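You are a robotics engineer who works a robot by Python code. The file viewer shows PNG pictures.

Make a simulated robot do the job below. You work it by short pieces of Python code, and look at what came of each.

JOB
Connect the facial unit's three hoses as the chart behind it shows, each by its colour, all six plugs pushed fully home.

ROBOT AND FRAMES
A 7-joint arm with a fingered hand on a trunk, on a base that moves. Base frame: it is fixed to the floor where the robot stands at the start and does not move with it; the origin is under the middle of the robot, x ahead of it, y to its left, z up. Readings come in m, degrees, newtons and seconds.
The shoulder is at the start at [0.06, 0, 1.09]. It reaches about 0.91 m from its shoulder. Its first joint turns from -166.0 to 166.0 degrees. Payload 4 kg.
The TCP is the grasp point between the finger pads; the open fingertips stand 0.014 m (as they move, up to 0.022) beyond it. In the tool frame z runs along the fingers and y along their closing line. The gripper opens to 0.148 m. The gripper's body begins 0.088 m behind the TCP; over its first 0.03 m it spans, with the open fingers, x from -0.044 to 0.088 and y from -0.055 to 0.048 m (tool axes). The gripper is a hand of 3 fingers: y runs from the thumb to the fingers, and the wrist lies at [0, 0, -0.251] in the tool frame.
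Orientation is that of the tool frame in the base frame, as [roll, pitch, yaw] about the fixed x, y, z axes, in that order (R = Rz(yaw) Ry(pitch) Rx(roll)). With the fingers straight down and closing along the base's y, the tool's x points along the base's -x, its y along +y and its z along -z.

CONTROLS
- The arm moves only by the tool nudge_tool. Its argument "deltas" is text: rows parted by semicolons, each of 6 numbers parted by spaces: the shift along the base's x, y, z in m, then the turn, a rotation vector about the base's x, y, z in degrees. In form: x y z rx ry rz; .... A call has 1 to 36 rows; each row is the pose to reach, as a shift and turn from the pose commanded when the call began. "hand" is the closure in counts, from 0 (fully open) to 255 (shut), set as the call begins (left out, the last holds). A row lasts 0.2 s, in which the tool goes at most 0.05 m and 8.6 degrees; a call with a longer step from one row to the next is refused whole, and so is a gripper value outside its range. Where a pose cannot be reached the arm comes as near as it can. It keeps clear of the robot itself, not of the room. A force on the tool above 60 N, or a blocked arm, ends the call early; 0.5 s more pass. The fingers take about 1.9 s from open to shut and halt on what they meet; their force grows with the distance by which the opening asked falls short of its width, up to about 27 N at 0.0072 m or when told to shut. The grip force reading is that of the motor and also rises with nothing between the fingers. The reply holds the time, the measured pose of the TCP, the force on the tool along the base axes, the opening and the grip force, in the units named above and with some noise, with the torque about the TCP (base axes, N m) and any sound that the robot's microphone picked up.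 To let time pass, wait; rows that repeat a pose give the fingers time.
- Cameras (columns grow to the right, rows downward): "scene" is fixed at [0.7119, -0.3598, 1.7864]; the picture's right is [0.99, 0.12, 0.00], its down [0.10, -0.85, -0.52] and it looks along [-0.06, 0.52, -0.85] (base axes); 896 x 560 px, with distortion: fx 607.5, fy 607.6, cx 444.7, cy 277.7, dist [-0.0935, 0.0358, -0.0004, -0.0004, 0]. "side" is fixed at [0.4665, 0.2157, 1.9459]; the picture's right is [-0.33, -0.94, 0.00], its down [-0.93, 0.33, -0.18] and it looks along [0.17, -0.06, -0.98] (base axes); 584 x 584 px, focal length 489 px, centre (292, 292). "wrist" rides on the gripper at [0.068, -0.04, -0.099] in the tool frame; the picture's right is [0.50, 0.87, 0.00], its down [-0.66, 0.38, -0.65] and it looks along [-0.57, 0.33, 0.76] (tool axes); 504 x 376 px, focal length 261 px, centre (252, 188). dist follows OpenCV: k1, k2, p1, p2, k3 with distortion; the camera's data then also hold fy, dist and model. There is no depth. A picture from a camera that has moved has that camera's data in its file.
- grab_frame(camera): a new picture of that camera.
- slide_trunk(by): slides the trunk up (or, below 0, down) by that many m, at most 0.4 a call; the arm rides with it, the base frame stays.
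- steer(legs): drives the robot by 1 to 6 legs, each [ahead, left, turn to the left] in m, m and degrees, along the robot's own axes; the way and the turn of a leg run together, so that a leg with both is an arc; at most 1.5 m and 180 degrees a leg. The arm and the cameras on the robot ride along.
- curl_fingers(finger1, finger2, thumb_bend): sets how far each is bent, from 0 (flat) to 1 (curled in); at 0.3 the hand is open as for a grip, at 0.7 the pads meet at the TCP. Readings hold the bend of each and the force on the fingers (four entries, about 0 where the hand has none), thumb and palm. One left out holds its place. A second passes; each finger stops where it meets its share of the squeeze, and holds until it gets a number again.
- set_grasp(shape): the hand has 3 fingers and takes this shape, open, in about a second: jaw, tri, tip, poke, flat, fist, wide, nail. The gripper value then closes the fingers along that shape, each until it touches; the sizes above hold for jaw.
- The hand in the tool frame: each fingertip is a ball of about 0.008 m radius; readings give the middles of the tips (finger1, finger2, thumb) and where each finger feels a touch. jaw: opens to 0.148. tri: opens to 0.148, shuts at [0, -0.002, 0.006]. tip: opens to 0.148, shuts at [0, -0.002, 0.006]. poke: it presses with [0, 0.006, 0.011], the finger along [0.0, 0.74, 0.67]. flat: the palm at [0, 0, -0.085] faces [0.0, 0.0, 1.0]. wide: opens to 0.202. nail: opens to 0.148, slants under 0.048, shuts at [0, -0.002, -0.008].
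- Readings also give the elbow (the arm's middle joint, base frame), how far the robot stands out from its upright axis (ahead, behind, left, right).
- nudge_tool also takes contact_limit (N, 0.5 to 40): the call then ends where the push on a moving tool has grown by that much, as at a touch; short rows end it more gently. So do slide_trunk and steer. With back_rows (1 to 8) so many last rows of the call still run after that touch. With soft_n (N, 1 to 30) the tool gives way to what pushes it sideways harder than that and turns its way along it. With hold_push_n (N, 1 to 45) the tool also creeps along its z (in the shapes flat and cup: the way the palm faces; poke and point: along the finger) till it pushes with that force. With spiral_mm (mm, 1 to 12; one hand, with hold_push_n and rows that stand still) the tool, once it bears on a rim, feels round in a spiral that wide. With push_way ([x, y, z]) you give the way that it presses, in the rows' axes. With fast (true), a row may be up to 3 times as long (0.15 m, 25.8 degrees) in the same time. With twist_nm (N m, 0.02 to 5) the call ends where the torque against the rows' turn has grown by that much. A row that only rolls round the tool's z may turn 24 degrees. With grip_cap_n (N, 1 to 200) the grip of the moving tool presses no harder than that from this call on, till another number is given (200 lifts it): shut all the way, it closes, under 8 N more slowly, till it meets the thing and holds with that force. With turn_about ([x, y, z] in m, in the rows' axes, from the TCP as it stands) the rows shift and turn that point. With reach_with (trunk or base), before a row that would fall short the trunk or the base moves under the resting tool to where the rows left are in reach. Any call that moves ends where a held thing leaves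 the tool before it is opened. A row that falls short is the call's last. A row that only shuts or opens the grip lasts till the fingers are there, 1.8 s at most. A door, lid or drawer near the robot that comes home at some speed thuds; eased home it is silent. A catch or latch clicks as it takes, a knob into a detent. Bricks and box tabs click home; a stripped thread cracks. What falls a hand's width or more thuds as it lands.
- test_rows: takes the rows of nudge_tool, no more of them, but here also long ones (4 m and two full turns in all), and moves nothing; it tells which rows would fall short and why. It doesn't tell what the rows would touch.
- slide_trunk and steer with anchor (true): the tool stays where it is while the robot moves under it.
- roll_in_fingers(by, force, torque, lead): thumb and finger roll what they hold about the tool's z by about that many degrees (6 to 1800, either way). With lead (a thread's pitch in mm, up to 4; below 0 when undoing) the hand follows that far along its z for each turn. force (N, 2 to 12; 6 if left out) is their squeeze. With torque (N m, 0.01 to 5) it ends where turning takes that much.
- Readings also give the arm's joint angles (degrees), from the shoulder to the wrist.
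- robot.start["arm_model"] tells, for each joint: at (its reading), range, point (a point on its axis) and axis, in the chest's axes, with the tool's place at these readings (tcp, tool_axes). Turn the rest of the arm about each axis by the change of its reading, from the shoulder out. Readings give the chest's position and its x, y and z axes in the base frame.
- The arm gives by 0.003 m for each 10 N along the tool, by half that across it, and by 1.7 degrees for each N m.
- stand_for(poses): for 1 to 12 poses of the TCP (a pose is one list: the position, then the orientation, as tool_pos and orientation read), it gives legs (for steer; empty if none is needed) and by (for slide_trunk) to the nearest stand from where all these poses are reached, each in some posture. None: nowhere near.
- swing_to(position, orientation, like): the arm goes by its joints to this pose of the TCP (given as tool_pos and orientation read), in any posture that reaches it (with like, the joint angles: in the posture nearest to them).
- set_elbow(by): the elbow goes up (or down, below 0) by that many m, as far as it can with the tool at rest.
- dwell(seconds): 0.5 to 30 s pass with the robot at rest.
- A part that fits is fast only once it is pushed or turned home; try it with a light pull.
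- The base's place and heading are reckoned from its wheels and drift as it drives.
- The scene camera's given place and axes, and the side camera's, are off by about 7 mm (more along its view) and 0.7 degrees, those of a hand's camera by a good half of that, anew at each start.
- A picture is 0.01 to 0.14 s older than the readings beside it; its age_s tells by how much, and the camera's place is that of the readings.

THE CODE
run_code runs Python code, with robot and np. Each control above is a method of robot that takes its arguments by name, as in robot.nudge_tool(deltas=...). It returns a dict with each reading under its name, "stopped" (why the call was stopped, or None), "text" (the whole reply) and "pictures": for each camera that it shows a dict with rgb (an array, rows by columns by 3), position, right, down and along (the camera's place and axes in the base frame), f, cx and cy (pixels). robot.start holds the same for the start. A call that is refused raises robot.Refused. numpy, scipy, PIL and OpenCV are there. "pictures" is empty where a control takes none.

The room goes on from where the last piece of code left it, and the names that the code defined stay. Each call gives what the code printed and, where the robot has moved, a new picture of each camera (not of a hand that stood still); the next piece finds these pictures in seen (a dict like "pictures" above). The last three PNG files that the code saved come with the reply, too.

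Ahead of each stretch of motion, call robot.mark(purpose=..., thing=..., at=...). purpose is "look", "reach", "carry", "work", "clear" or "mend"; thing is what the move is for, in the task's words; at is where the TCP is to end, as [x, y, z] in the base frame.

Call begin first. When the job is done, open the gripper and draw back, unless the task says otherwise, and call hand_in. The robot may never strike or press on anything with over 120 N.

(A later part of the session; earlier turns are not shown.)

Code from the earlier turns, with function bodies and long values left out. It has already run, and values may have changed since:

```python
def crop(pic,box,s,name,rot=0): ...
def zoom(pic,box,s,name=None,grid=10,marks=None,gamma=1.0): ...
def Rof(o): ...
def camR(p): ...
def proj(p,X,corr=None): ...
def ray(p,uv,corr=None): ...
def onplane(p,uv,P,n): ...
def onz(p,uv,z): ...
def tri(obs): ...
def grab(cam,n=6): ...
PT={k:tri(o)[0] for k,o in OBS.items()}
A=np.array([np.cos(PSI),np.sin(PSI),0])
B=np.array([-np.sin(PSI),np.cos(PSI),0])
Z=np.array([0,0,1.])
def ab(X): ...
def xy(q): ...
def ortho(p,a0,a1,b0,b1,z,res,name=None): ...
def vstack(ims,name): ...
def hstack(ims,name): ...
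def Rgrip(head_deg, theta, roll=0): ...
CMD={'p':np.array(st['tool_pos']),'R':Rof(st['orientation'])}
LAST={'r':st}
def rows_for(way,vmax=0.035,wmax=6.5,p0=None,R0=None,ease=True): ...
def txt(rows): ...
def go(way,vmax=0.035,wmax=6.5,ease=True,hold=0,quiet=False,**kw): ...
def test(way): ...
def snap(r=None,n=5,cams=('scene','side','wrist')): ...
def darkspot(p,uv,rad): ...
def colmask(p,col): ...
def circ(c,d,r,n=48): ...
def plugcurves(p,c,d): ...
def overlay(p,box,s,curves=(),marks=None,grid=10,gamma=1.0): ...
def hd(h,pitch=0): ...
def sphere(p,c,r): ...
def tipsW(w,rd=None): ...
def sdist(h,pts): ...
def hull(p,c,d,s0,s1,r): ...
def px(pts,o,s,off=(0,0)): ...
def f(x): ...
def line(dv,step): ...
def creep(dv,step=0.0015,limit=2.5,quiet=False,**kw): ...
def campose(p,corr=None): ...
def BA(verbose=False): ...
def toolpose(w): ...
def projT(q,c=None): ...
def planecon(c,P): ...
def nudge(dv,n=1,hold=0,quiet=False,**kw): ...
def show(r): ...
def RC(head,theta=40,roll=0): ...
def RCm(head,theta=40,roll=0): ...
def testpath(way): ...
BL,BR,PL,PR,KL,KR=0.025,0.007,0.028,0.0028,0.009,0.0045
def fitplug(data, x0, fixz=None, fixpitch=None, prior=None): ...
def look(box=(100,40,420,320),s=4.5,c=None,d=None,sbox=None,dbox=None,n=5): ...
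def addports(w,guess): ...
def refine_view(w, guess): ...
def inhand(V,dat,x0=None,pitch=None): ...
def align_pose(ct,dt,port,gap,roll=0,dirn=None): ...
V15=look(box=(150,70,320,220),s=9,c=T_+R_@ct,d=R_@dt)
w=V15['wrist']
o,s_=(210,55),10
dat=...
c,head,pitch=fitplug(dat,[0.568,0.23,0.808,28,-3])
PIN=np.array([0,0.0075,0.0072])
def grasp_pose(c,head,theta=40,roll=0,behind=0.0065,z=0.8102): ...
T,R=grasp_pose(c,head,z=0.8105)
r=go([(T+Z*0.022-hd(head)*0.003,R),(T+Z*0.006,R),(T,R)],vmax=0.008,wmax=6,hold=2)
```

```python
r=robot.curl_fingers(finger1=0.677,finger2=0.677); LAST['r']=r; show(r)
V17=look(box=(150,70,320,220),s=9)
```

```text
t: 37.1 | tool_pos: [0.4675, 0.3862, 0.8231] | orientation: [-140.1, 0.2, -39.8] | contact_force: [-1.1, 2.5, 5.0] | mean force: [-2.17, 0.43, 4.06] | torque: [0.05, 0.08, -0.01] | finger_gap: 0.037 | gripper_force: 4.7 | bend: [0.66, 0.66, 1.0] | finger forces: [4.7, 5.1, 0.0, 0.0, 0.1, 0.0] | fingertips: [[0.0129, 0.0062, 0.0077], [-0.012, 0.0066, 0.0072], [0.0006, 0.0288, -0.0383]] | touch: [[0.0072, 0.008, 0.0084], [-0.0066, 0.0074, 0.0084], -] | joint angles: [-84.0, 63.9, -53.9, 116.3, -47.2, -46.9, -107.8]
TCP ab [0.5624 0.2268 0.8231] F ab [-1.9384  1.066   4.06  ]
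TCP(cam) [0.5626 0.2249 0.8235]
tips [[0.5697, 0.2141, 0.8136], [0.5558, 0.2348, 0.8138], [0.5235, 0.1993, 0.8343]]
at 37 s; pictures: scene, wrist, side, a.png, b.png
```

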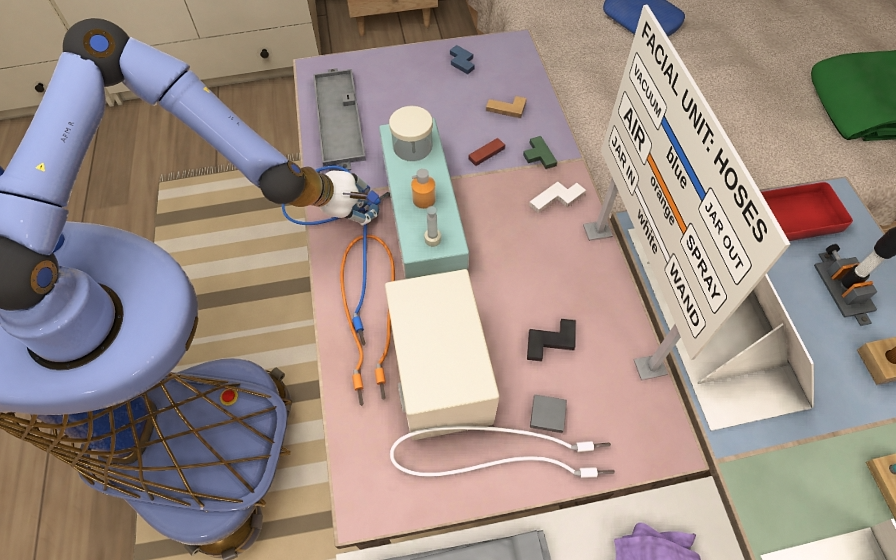

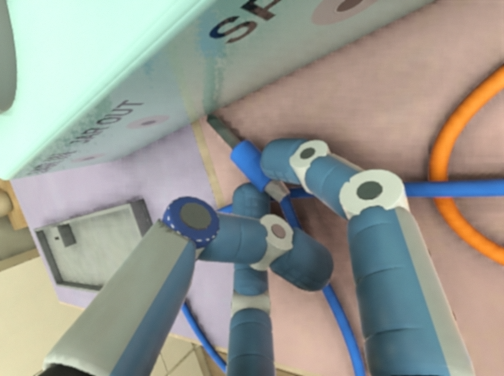

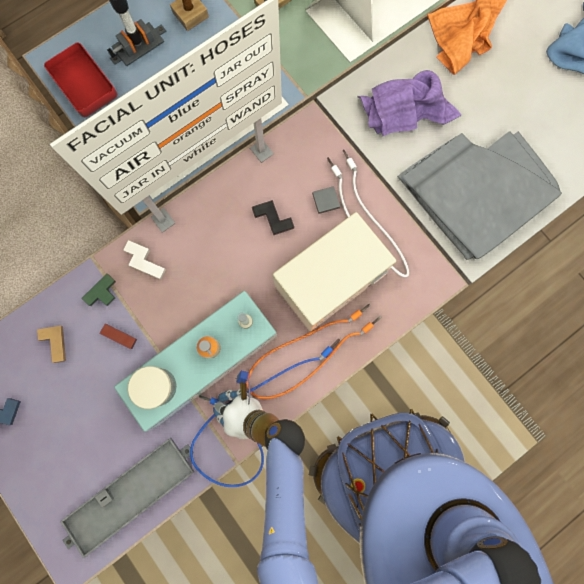

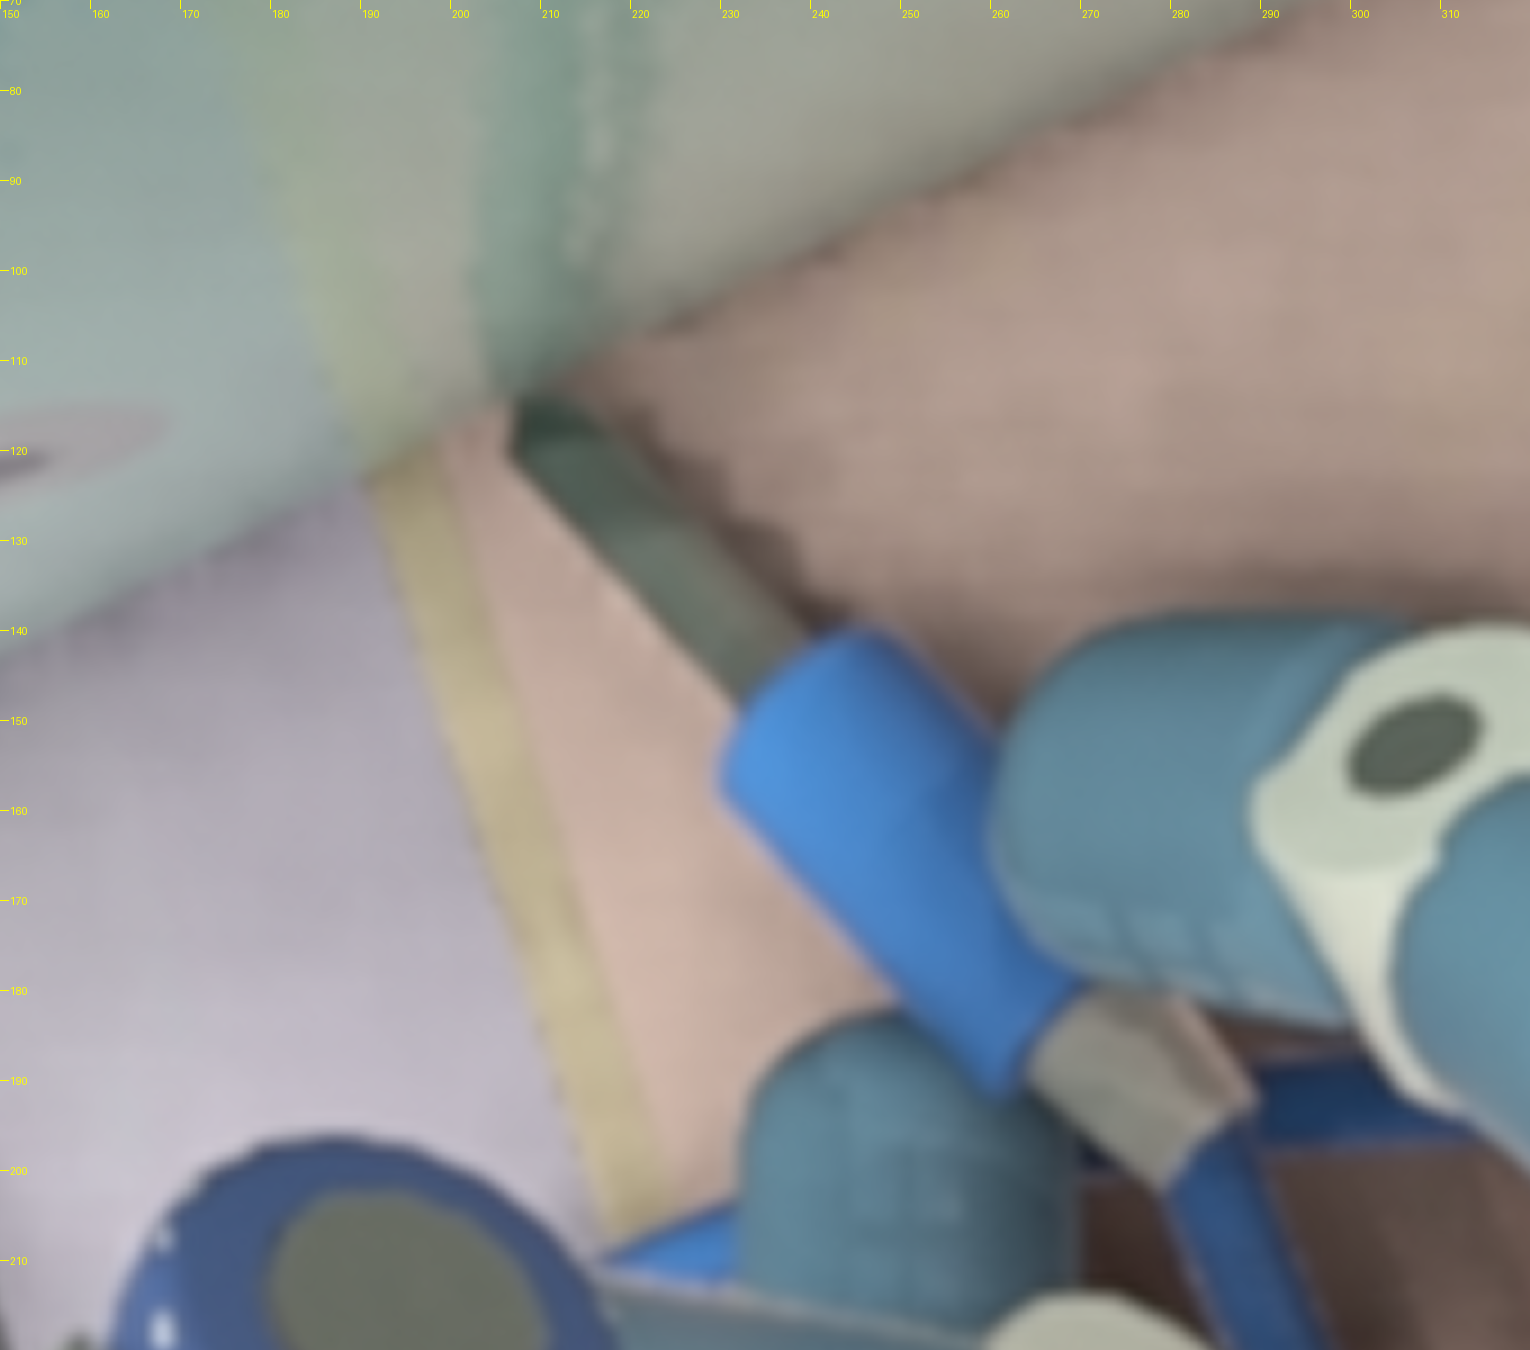

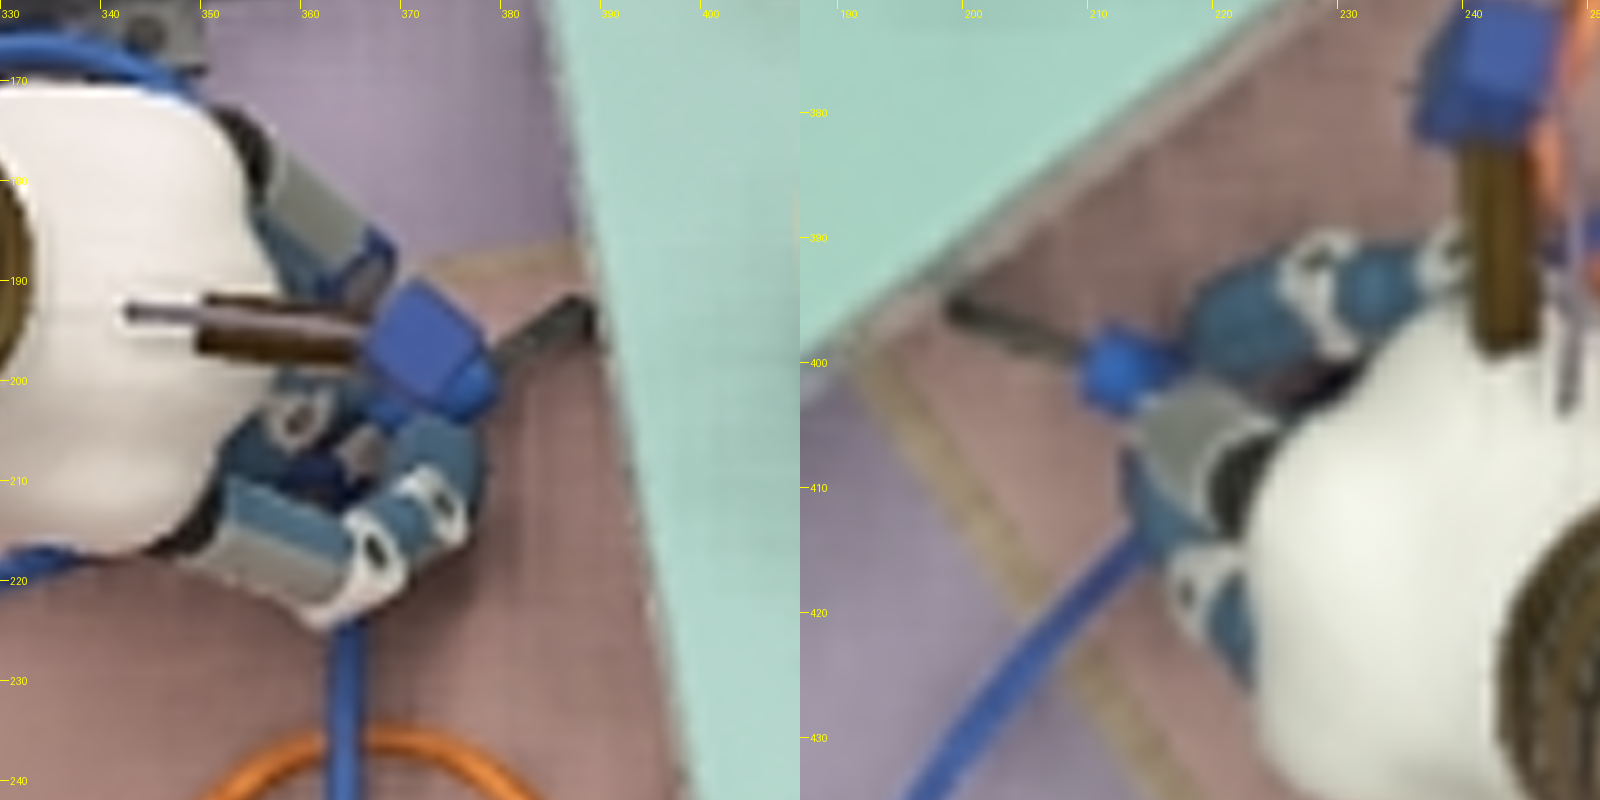

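```python
w=V17['wrist']; o,s_=(150,70),9
dat=[(w,'b',px([(722,795),(810,895),(900,995),(990,1095),(720,765),(760,690),(860,625),(910,650),(990,728),(1010,1095)],o,s_)),(w,'p',px([(508,458),(620,575),(735,705),(600,425),(700,520),(800,622),(520,400)],o,s_)),(V17['scene'],'t',[(389,193.3)]),(V17['side'],'t',[(198.8,395.6)])]
ct,dt=inhand(V17,dat,x0=[0.568,0.23,0.81,33,-3])
T,R=align_pose(ct,dt,PT['JOUT'],0.014); print(ab(T))
robot.mark(purpose='carry',thing='blue hose plug to JAR OUT',at=list(T))
p0=CMD['p'];R_0=CMD['R']
r=go([(p0+Z*0.014-A*0.005,R_0),(p0+Z*0.03-A*0.016+B*0.012,RC(20,41)),(T,R)],vmax=0.009,wmax=5)
w=grab('wrist',1); T_,R_=toolpose(w)
V18=look(box=(150,70,320,220),s=9,c=T_+R_@ct,d=R_@dt)
```

```text
plug [ 0.569   0.2286  0.8111 33.2571 -3.7466] sd [0.0001 0.0004 0.0005 0.495  0.7502] res [ 0.3  0.4  0.3  0.3 -0.3  0.1  0.2  0.1  0.5  0.3  0.5 -0.   0.2 -0.3  0.7  1.1 -0.1 -0.8  0.1  1.5 -0.7 -0.1 -0.2 -0.1]
in tool: c [0.0003 0.0023 0.0143] d [-0.0132 -0.7219  0.6918] theta 43.77913531079659 yaw -0.7536611119813569 pinch behind centre 0.008009108776167125
[0.5428 0.2646 0.8533]
t: 39.8 | tool_pos: [0.4381, 0.4111, 0.8569] | orientation: [-136.9, -0.1, -69.7] | contact_force: [-0.6, -0.8, -0.2] | torque: [0.0, 0.01, -0.02] | finger_gap: 0.0367 | gripper_force: 0.0 | bend: [0.67, 0.67, 1.0] | finger forces: [0.1, 0.1, 0.0, 0.0, 0.0, 0.0] | fingertips: [[0.0107, 0.0068, 0.0059], [-0.0122, 0.0064, 0.0063], [-0.0003, 0.0286, -0.0409]] | joint angles: [-98.5, 56.8, -50.6, 114.9, -36.0, -10.3, -87.6] | stopped in row 11: the held thing left the tool; the commanded pose is now the measured one
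TCP ab [0.5419 0.2594 0.8569] F ab [-0.8138 -0.5811 -0.2   ]
TCP(cam) [0.5396 0.2584 0.8574]
tips [[0.5392, 0.2477, 0.8485], [0.5386, 0.2706, 0.8484], [0.4908, 0.2564, 0.8677]]
at 40 s; pictures: scene, wrist, side, a.png, b.png
```

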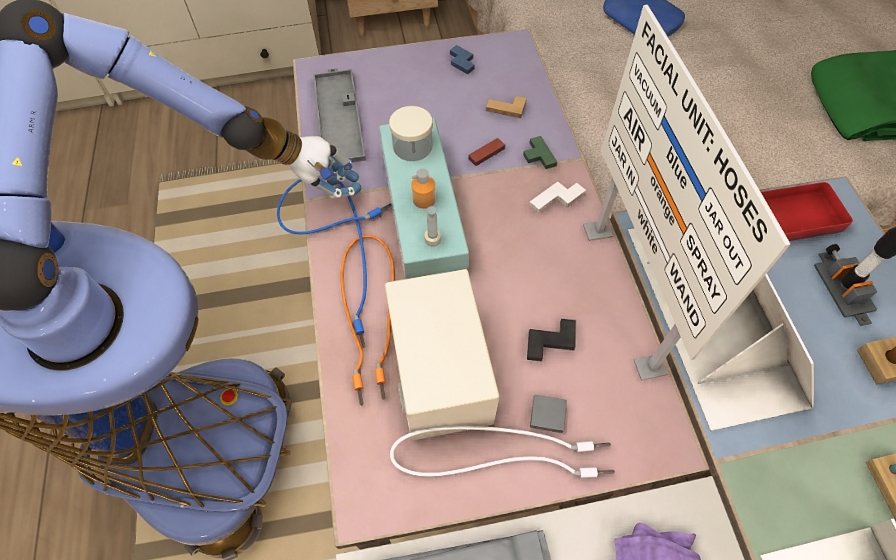

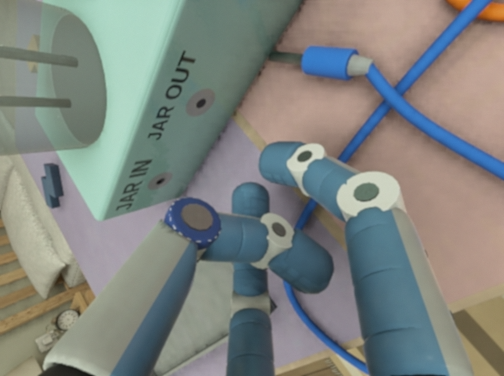

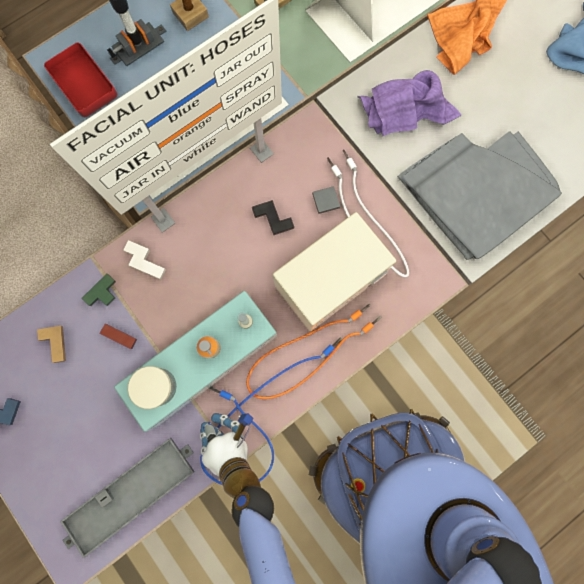

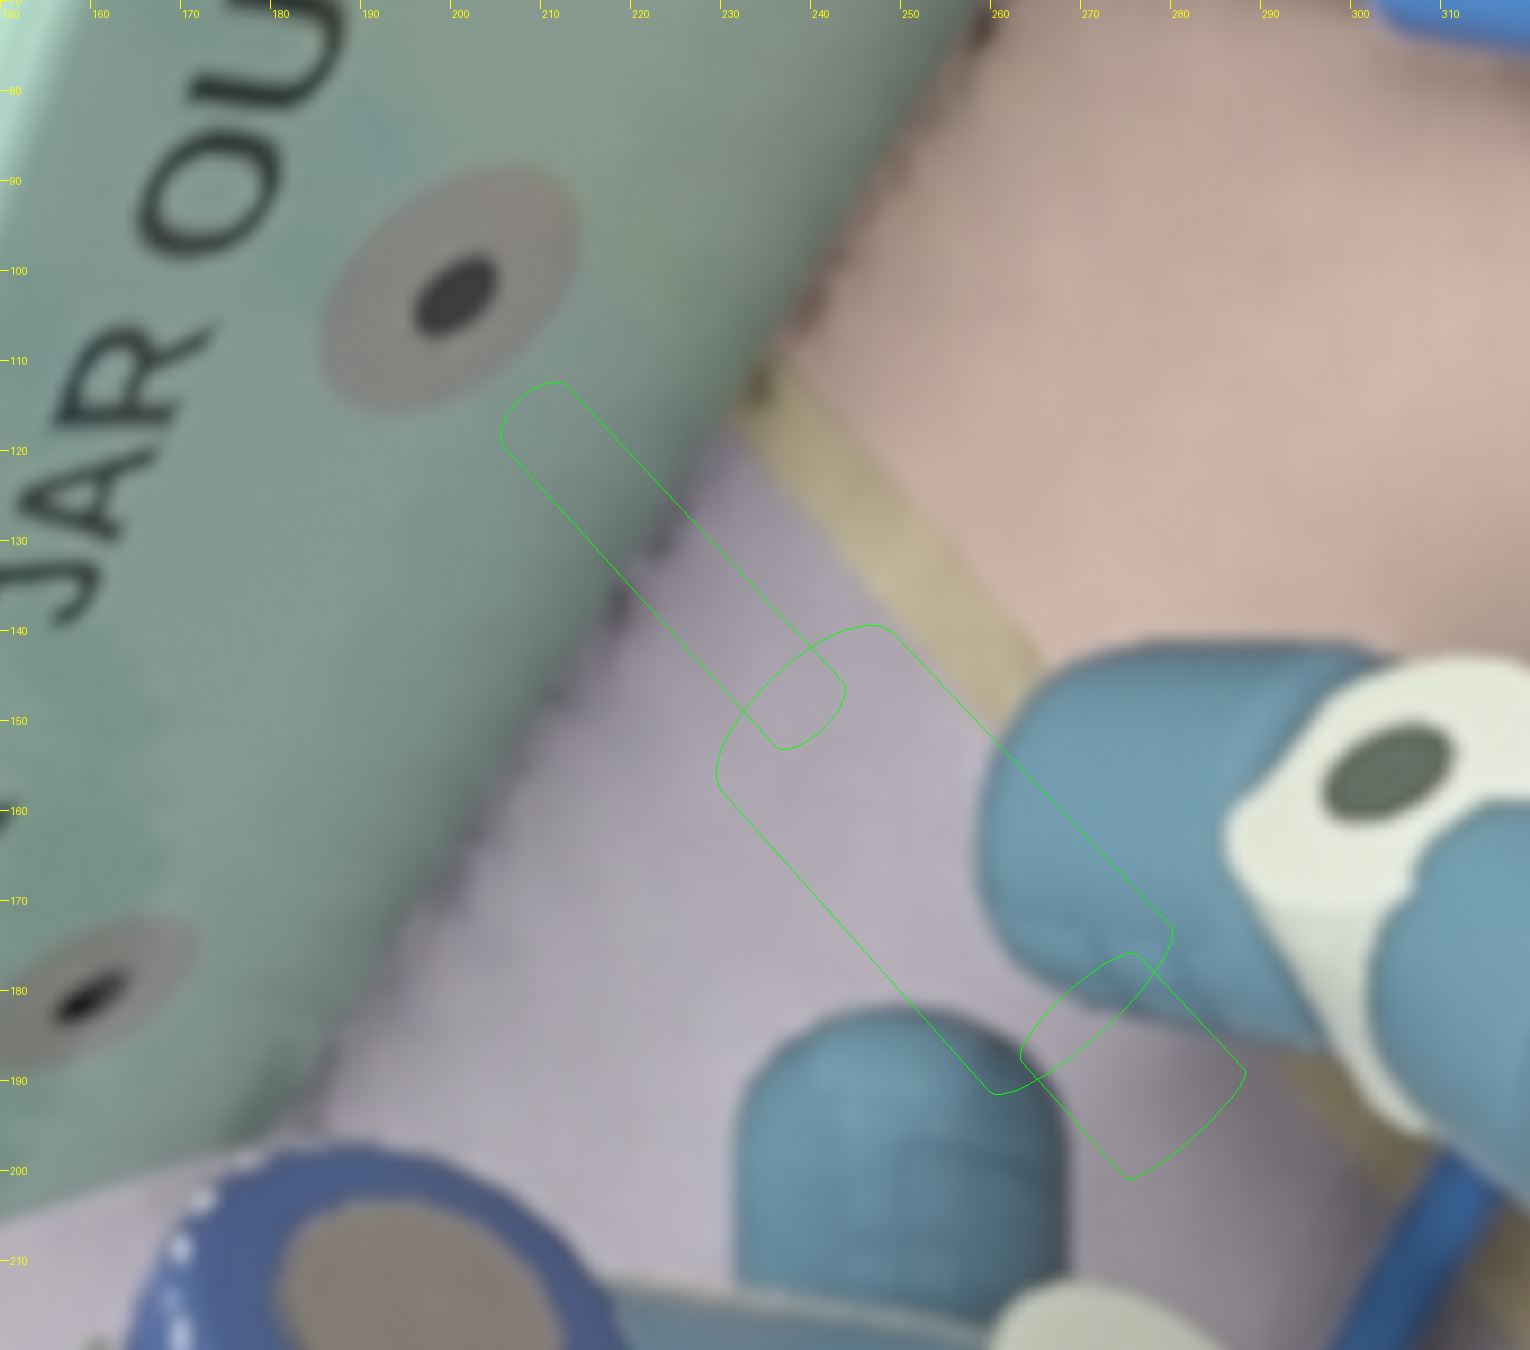

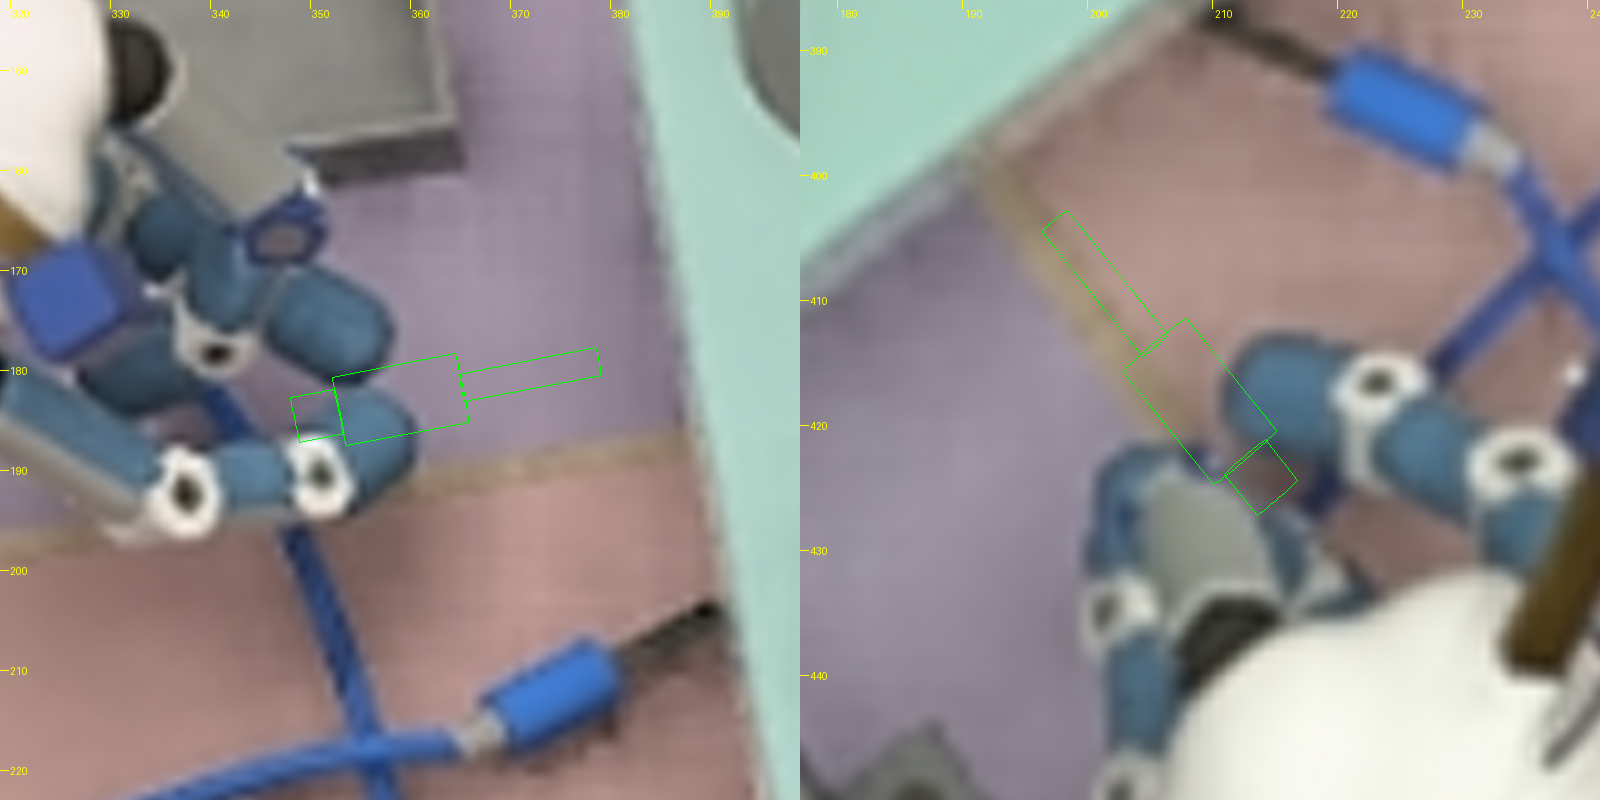

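```python
w=V18['wrist']; addports(w,[('JOUT',8),('JIN',6)]); BA()
zoom(w,(255,30,405,110),10,'a.png')
hstack([zoom(V18['scene'],(345,190,405,230),12),zoom(V18['side'],(200,375,250,415),12)],'b.png')
```

```text
JOUT [5.3927 2.0708]
JIN [4.3616 1.4108]
scene [ 4.1384 -2.2646  2.7478] [-0.1858 -0.4515 -0.0937] sd [3.4338 2.7969 3.4392]
side [ 0.1709  3.6265 -0.7907] [ 0.0334  0.1782 -0.0178] sd [3.887  3.3421 3.1263]
wrist [-0.0506 -2.2393  0.4383] [ 0.1112  0.1916 -0.1232] sd [0.3272 0.5849 0.7903]
VAC [ 0.5666 -0.0758  0.8409] [0.7 0.5 0.7] [ 0.   0.1  0.1  0.   0.   0.  -0.  -0.1  0.   0.  -0.  -0. ]
AIR [ 0.567  -0.1507  0.8406] [0.8 0.7 0.8] [-0.1 -0.  -0.  -0.1 -0.1 -0.1  0.1  0.2 -0.  -0.   0.   0. ]
WAND [0.6048 0.0688 0.8408] [0.8 0.5 0.9] [-0.   0.1  0.  -0.1]
SPRAY [0.6047 0.1639 0.8405] [0.7 0.7 0.9] [ 0.  -0.  -0.   0.1]
JOUT [0.6046 0.2638 0.8407] [0.7 0.7 0.8] [-0.   0.   0.1  0.  -0.1 -0. ]
JIN [0.6046 0.3388 0.8408] [0.8 1.1 0.9] [ 0.1 -0.   0.  -0.   0.  -0. ]
at 40 s; pictures: a.png, b.png
```

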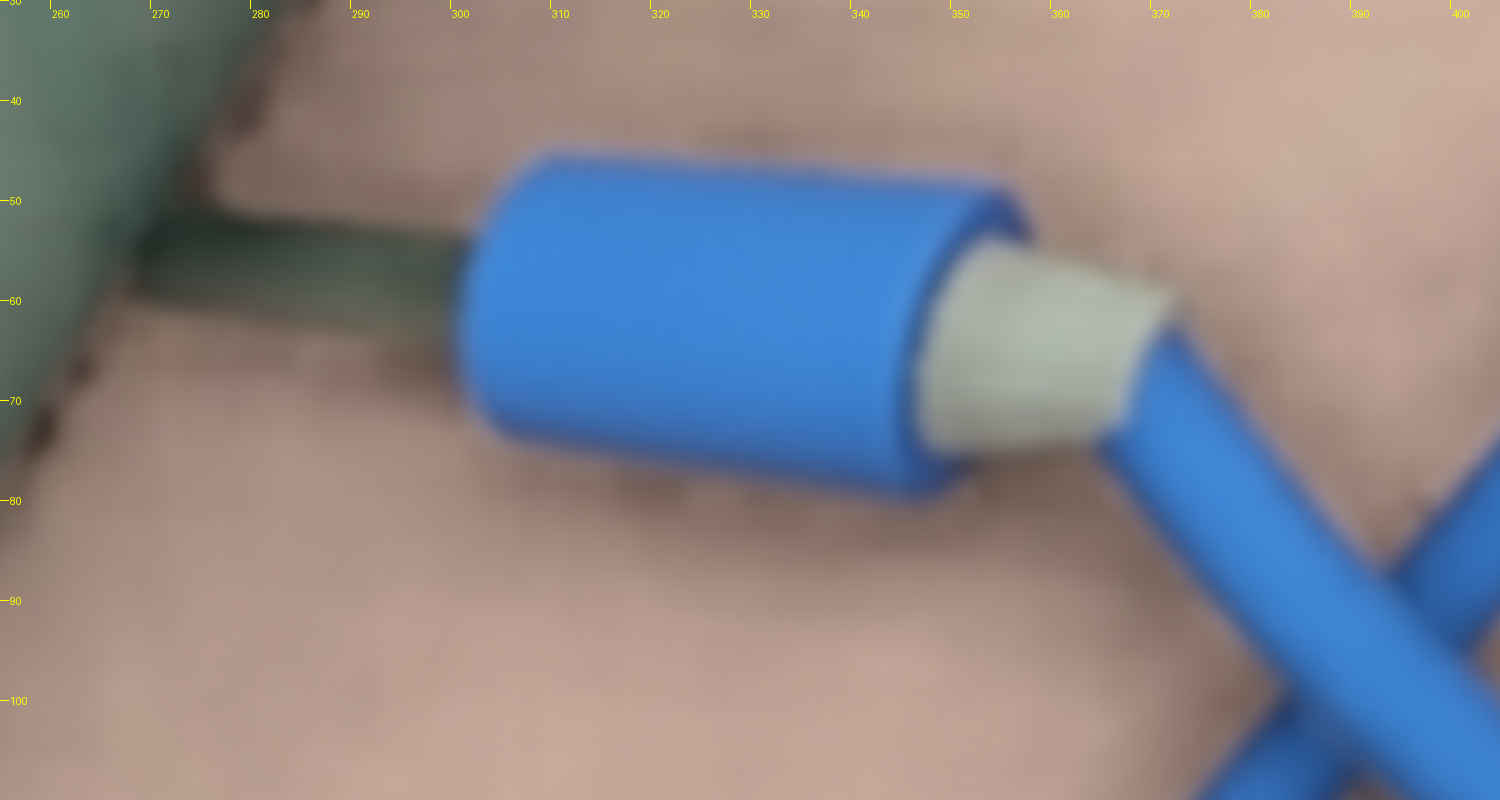

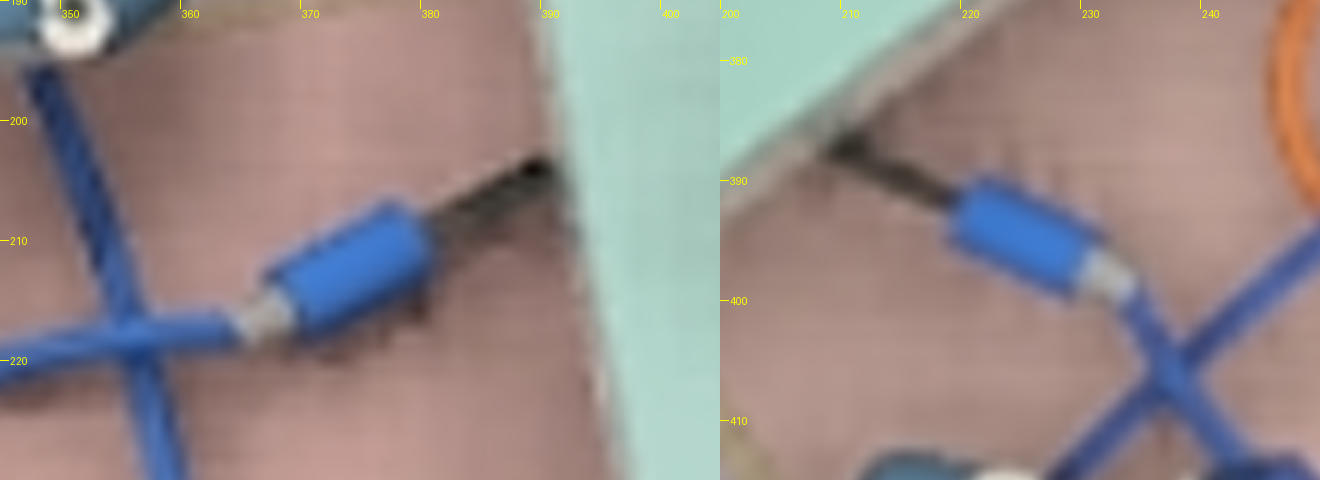

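```python
o,s_=(255,30),10
dat=[(w,'b',px([(560,152),(780,168),(1000,188),(510,438),(720,468),(930,500),(457,330),(490,215),(470,405),(1033,235)],o,s_)),(w,'p',px([(260,217),(370,228),(460,238),(160,300),(300,327),(135,250)],o,s_)),(V18['scene'],'t',[(390.8,203.7)]),(V18['scene'],'c',[(374.1,212.6)]),(V18['side'],'t',[(208.8,387.2)]),(V18['side'],'c',[(225.4,394.8)])]
c,head,pitch=fitplug(dat,[0.568,0.21,0.808,28,-3],fixz=0.8085)
ZT=0.7997
T,R=grasp_pose(c,head,theta=42,behind=0.0045,z=0.8092); print(ab(T))
robot.mark(purpose='mend',thing='blue hose plug',at=list(T))
r=robot.curl_fingers(finger1=0.625,finger2=0.625); LAST['r']=r
r=go([(T+Z*0.022-hd(head)*0.003,R),(T+Z*0.006,R),(T,R)],vmax=0.009,wmax=6,hold=2)
V19=look(box=(150,70,320,220),s=9,c=c,d=hd(head,pitch))
```

```text
plug [ 0.568   0.2045  0.8091 29.126  -5.8635] sd [0.0002 0.0001 0.0004 0.2682 0.794 ] res [ 0.7  0.7  0.5  0.5  0.4  0.8  0.9  0.4  0.8  1.2 -0.1 -0.2 -0.3 -0.7  0.3 -0.5 -0.1  0.3  0.5  0.3  0.8  0.1 -0.1 -0.2  0.8]
[0.5647 0.2027 0.8196]
t: 44.1 | tool_pos: [0.4767, 0.3634, 0.8217] | orientation: [-138.1, -0.1, -43.5] | contact_force: [-1.0, -0.1, 2.3] | mean force: [-0.02, -0.12, 1.12] | torque: [-0.03, -0.03, -0.01] | finger_gap: 0.0366 | gripper_force: 1.4 | bend: [0.62, 0.62, 1.0] | finger forces: [2.0, 0.0, 0.0, 0.0, 0.0, 0.1] | fingertips: [[0.0212, 0.0107, 0.0058], [-0.0203, 0.0112, 0.0051], [-0.0003, 0.0291, -0.0384]] | touch: [[0.0161, 0.0137, 0.0146], -, -] | joint angles: [-84.3, 65.8, -55.2, 119.2, -41.4, -49.1, -109.5]
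TCP ab [0.5643 0.2022 0.8217] F ab [-0.0553 -0.1083  1.12  ]
TCP(cam) [0.5652 0.2019 0.8229]
tips [[0.5719, 0.1814, 0.8115], [0.5511, 0.2173, 0.8116], [0.5236, 0.1794, 0.832]]
at 44 s; pictures: scene, wrist, side, a.png, b.png
```

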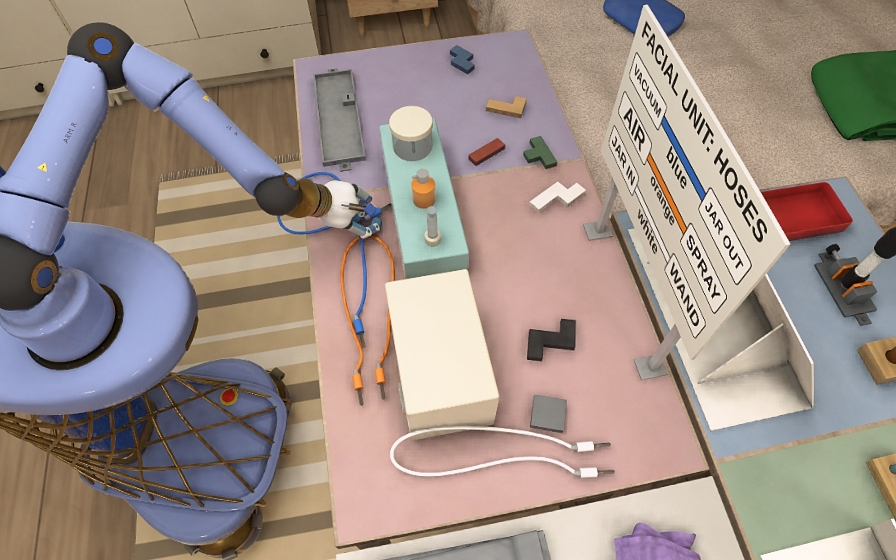

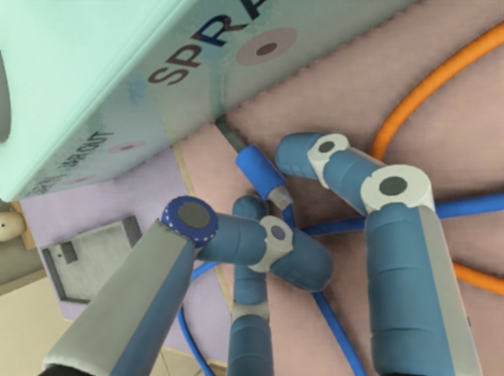

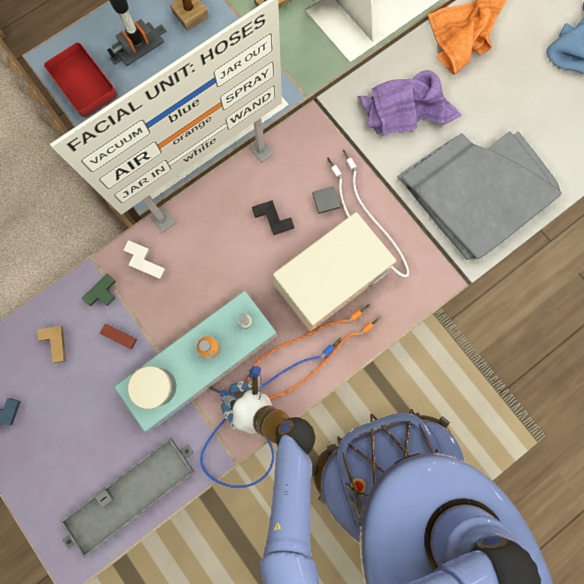

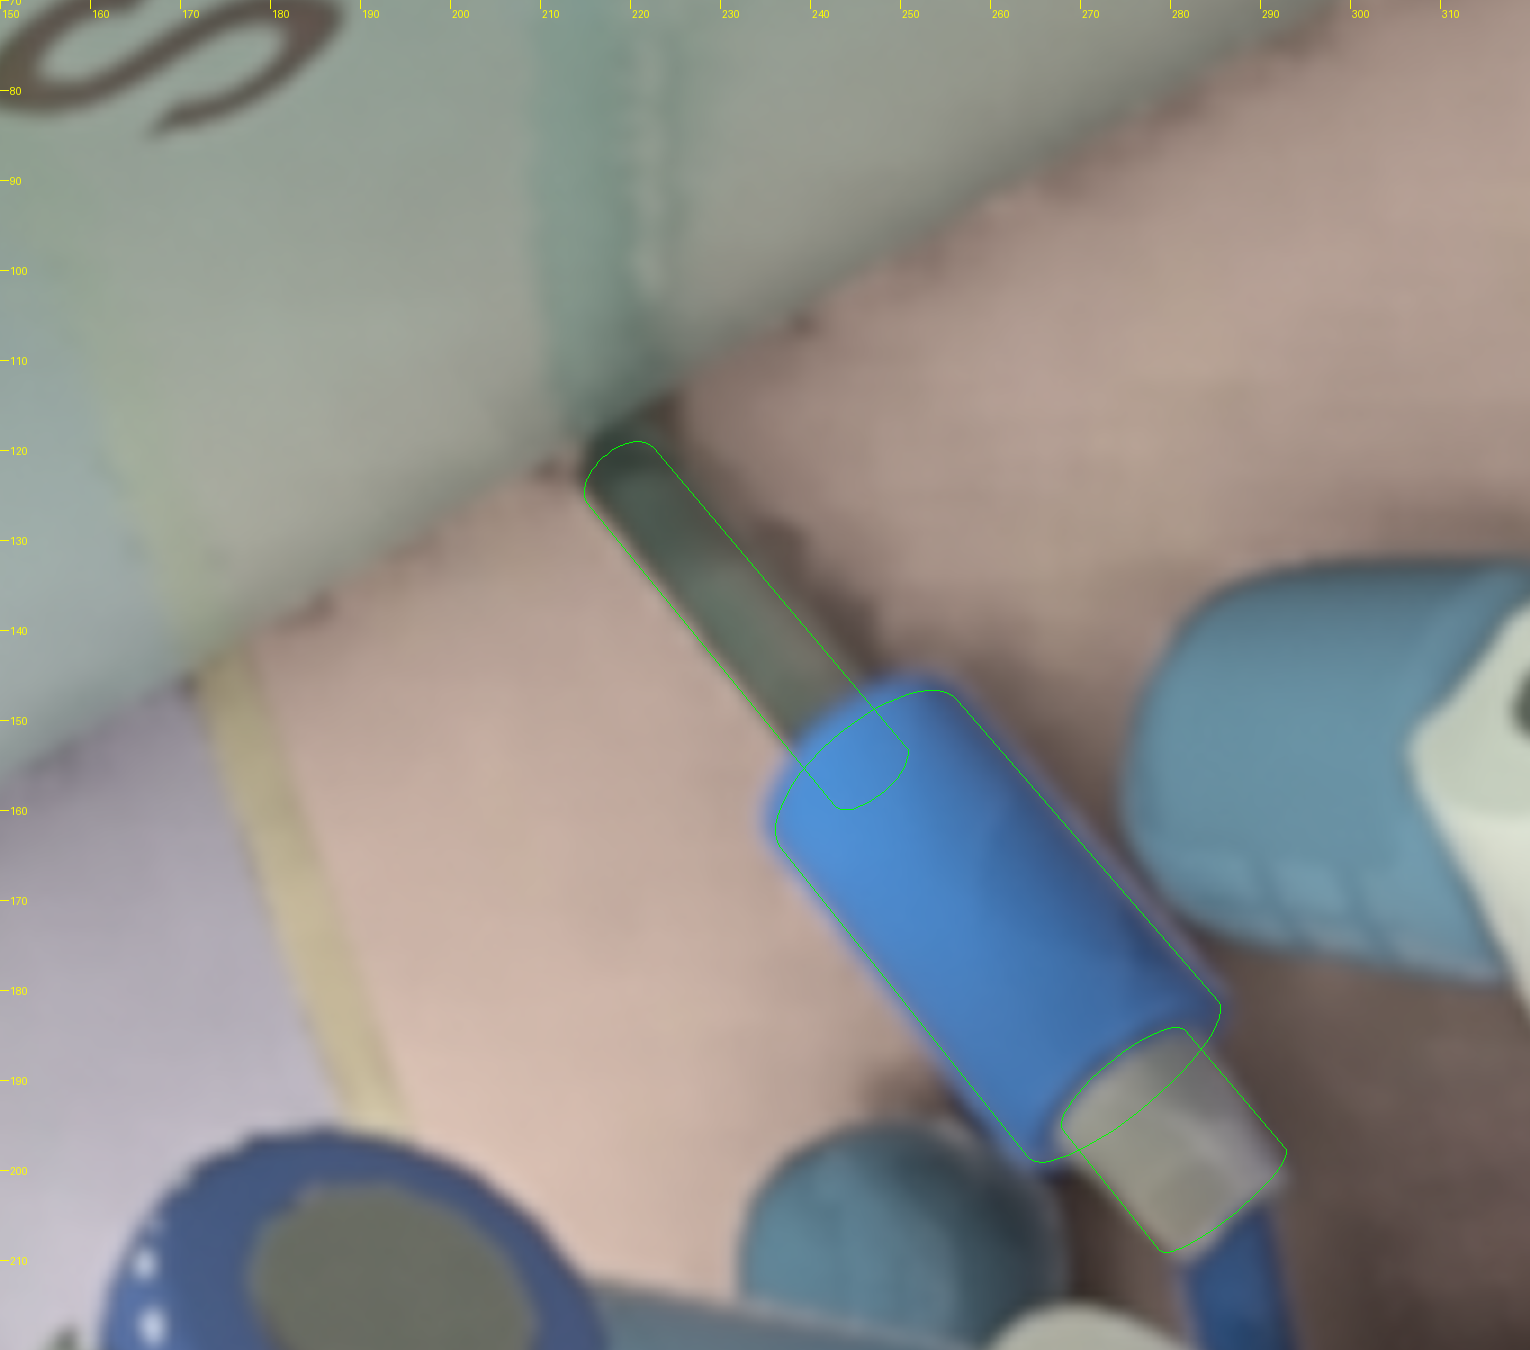

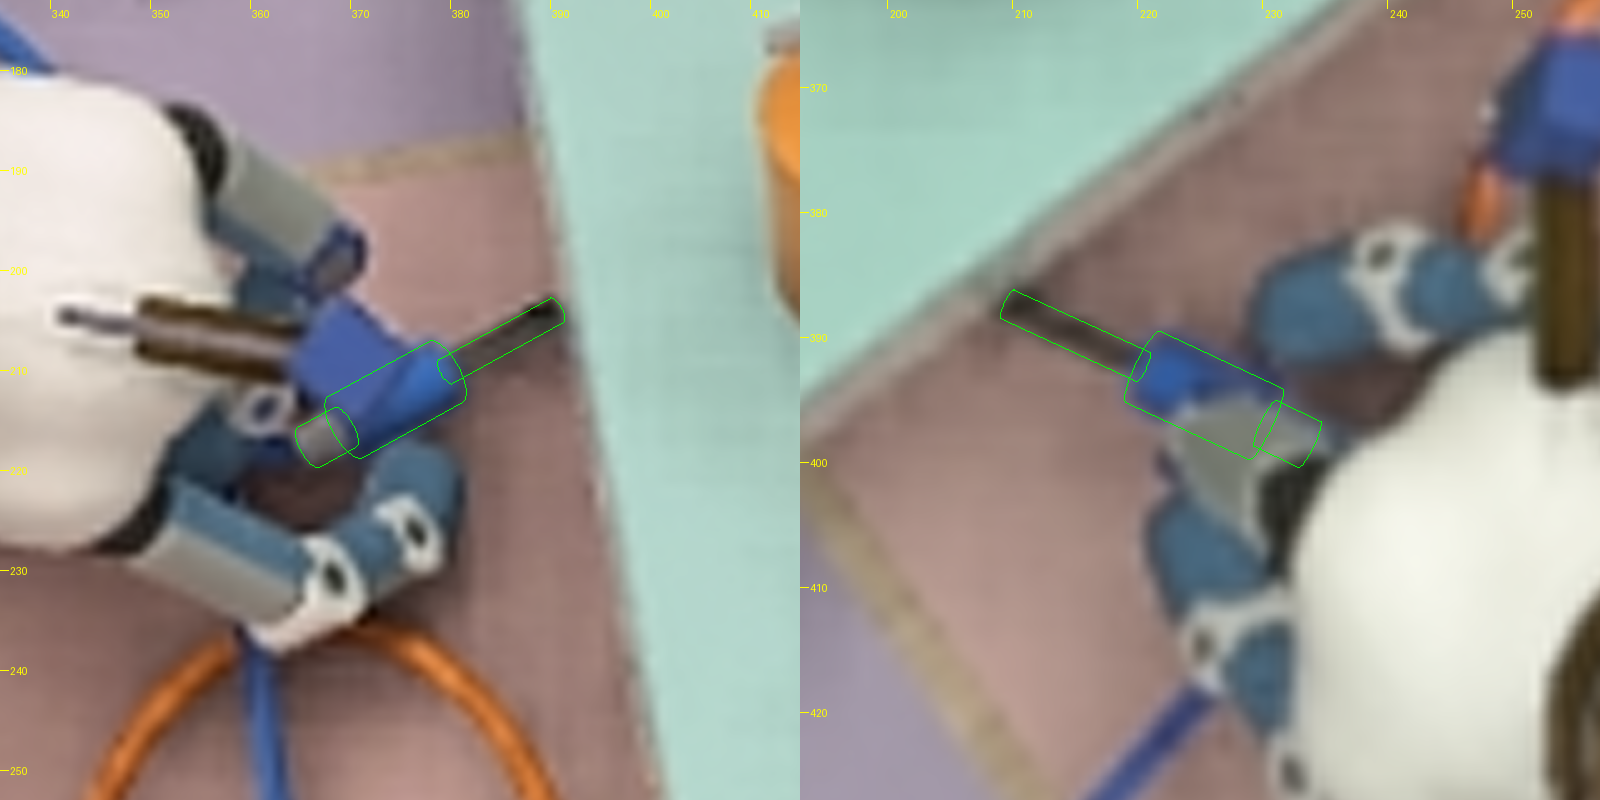

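```python
BL,BR=0.026,0.0073
r=robot.curl_fingers(finger1=0.675,finger2=0.675); LAST['r']=r; show(r)
wa=grab('wrist',3)
r=nudge(-Z*0.0035,2,hold=2)
V20=look(box=(190,100,320,220),s=6)
hstack([zoom(wa,(190,100,320,220),6),zoom(V20['wrist'],(190,100,320,220),6)],'a.png')
```

```text
t: 45.4 | tool_pos: [0.4762, 0.3632, 0.8219] | orientation: [-138.1, -0.1, -43.5] | contact_force: [-1.0, -0.1, 1.4] | mean force: [-0.76, -1.04, 2.12] | torque: [-0.05, -0.01, -0.01] | finger_gap: 0.0387 | gripper_force: 5.3 | bend: [0.64, 0.68, 1.0] | finger forces: [6.6, 4.4, 0.1, 0.1, 0.1, 0.0] | fingertips: [[0.0157, 0.0079, 0.0089], [-0.0107, 0.0069, 0.0055], [-0.0003, 0.0291, -0.0384]] | touch: [[0.0111, 0.0092, 0.0106], [-0.0053, 0.0059, 0.0061], -] | joint angles: [-84.4, 65.8, -55.2, 119.3, -41.4, -49.1, -109.5]
TCP ab [0.5637 0.2022 0.8219] F ab [-1.0389 -0.7615  2.12  ]
t: 46.7 | tool_pos: [0.4771, 0.3625, 0.8232] | orientation: [-138.1, -0.1, -43.6] | contact_force: [0.2, -0.8, 0.1] | mean force: [0.44, -1.85, 5.09] | torque: [0.03, -0.01, -0.01] | finger_gap: 0.0379 | gripper_force: 2.2 | bend: [0.65, 0.64, 1.0] | finger forces: [2.2, 2.1, 0.0, 0.0, 0.0, 0.1] | fingertips: [[0.0132, 0.0078, 0.0092], [-0.0143, 0.0106, 0.0071], [-0.0002, 0.028, -0.0375]] | touch: [[0.0073, 0.0092, 0.0087], [-0.0079, 0.0088, 0.0075], -] | joint angles: [-84.4, 65.4, -55.3, 119.5, -41.7, -49.0, -109.6] | stopped in row 4: the held thing left the tool; the commanded pose is now the measured one
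TCP ab [0.5644 0.2013 0.8232] F ab [-0.14   -1.8964  5.09  ]
TCP(cam) [0.5638 0.2013 0.8237]
tips [[0.5704, 0.1899, 0.8116], [0.5541, 0.2123, 0.8113], [0.5234, 0.1794, 0.8329]]
at 48 s; pictures: scene, wrist, side, b.png, a.png
```

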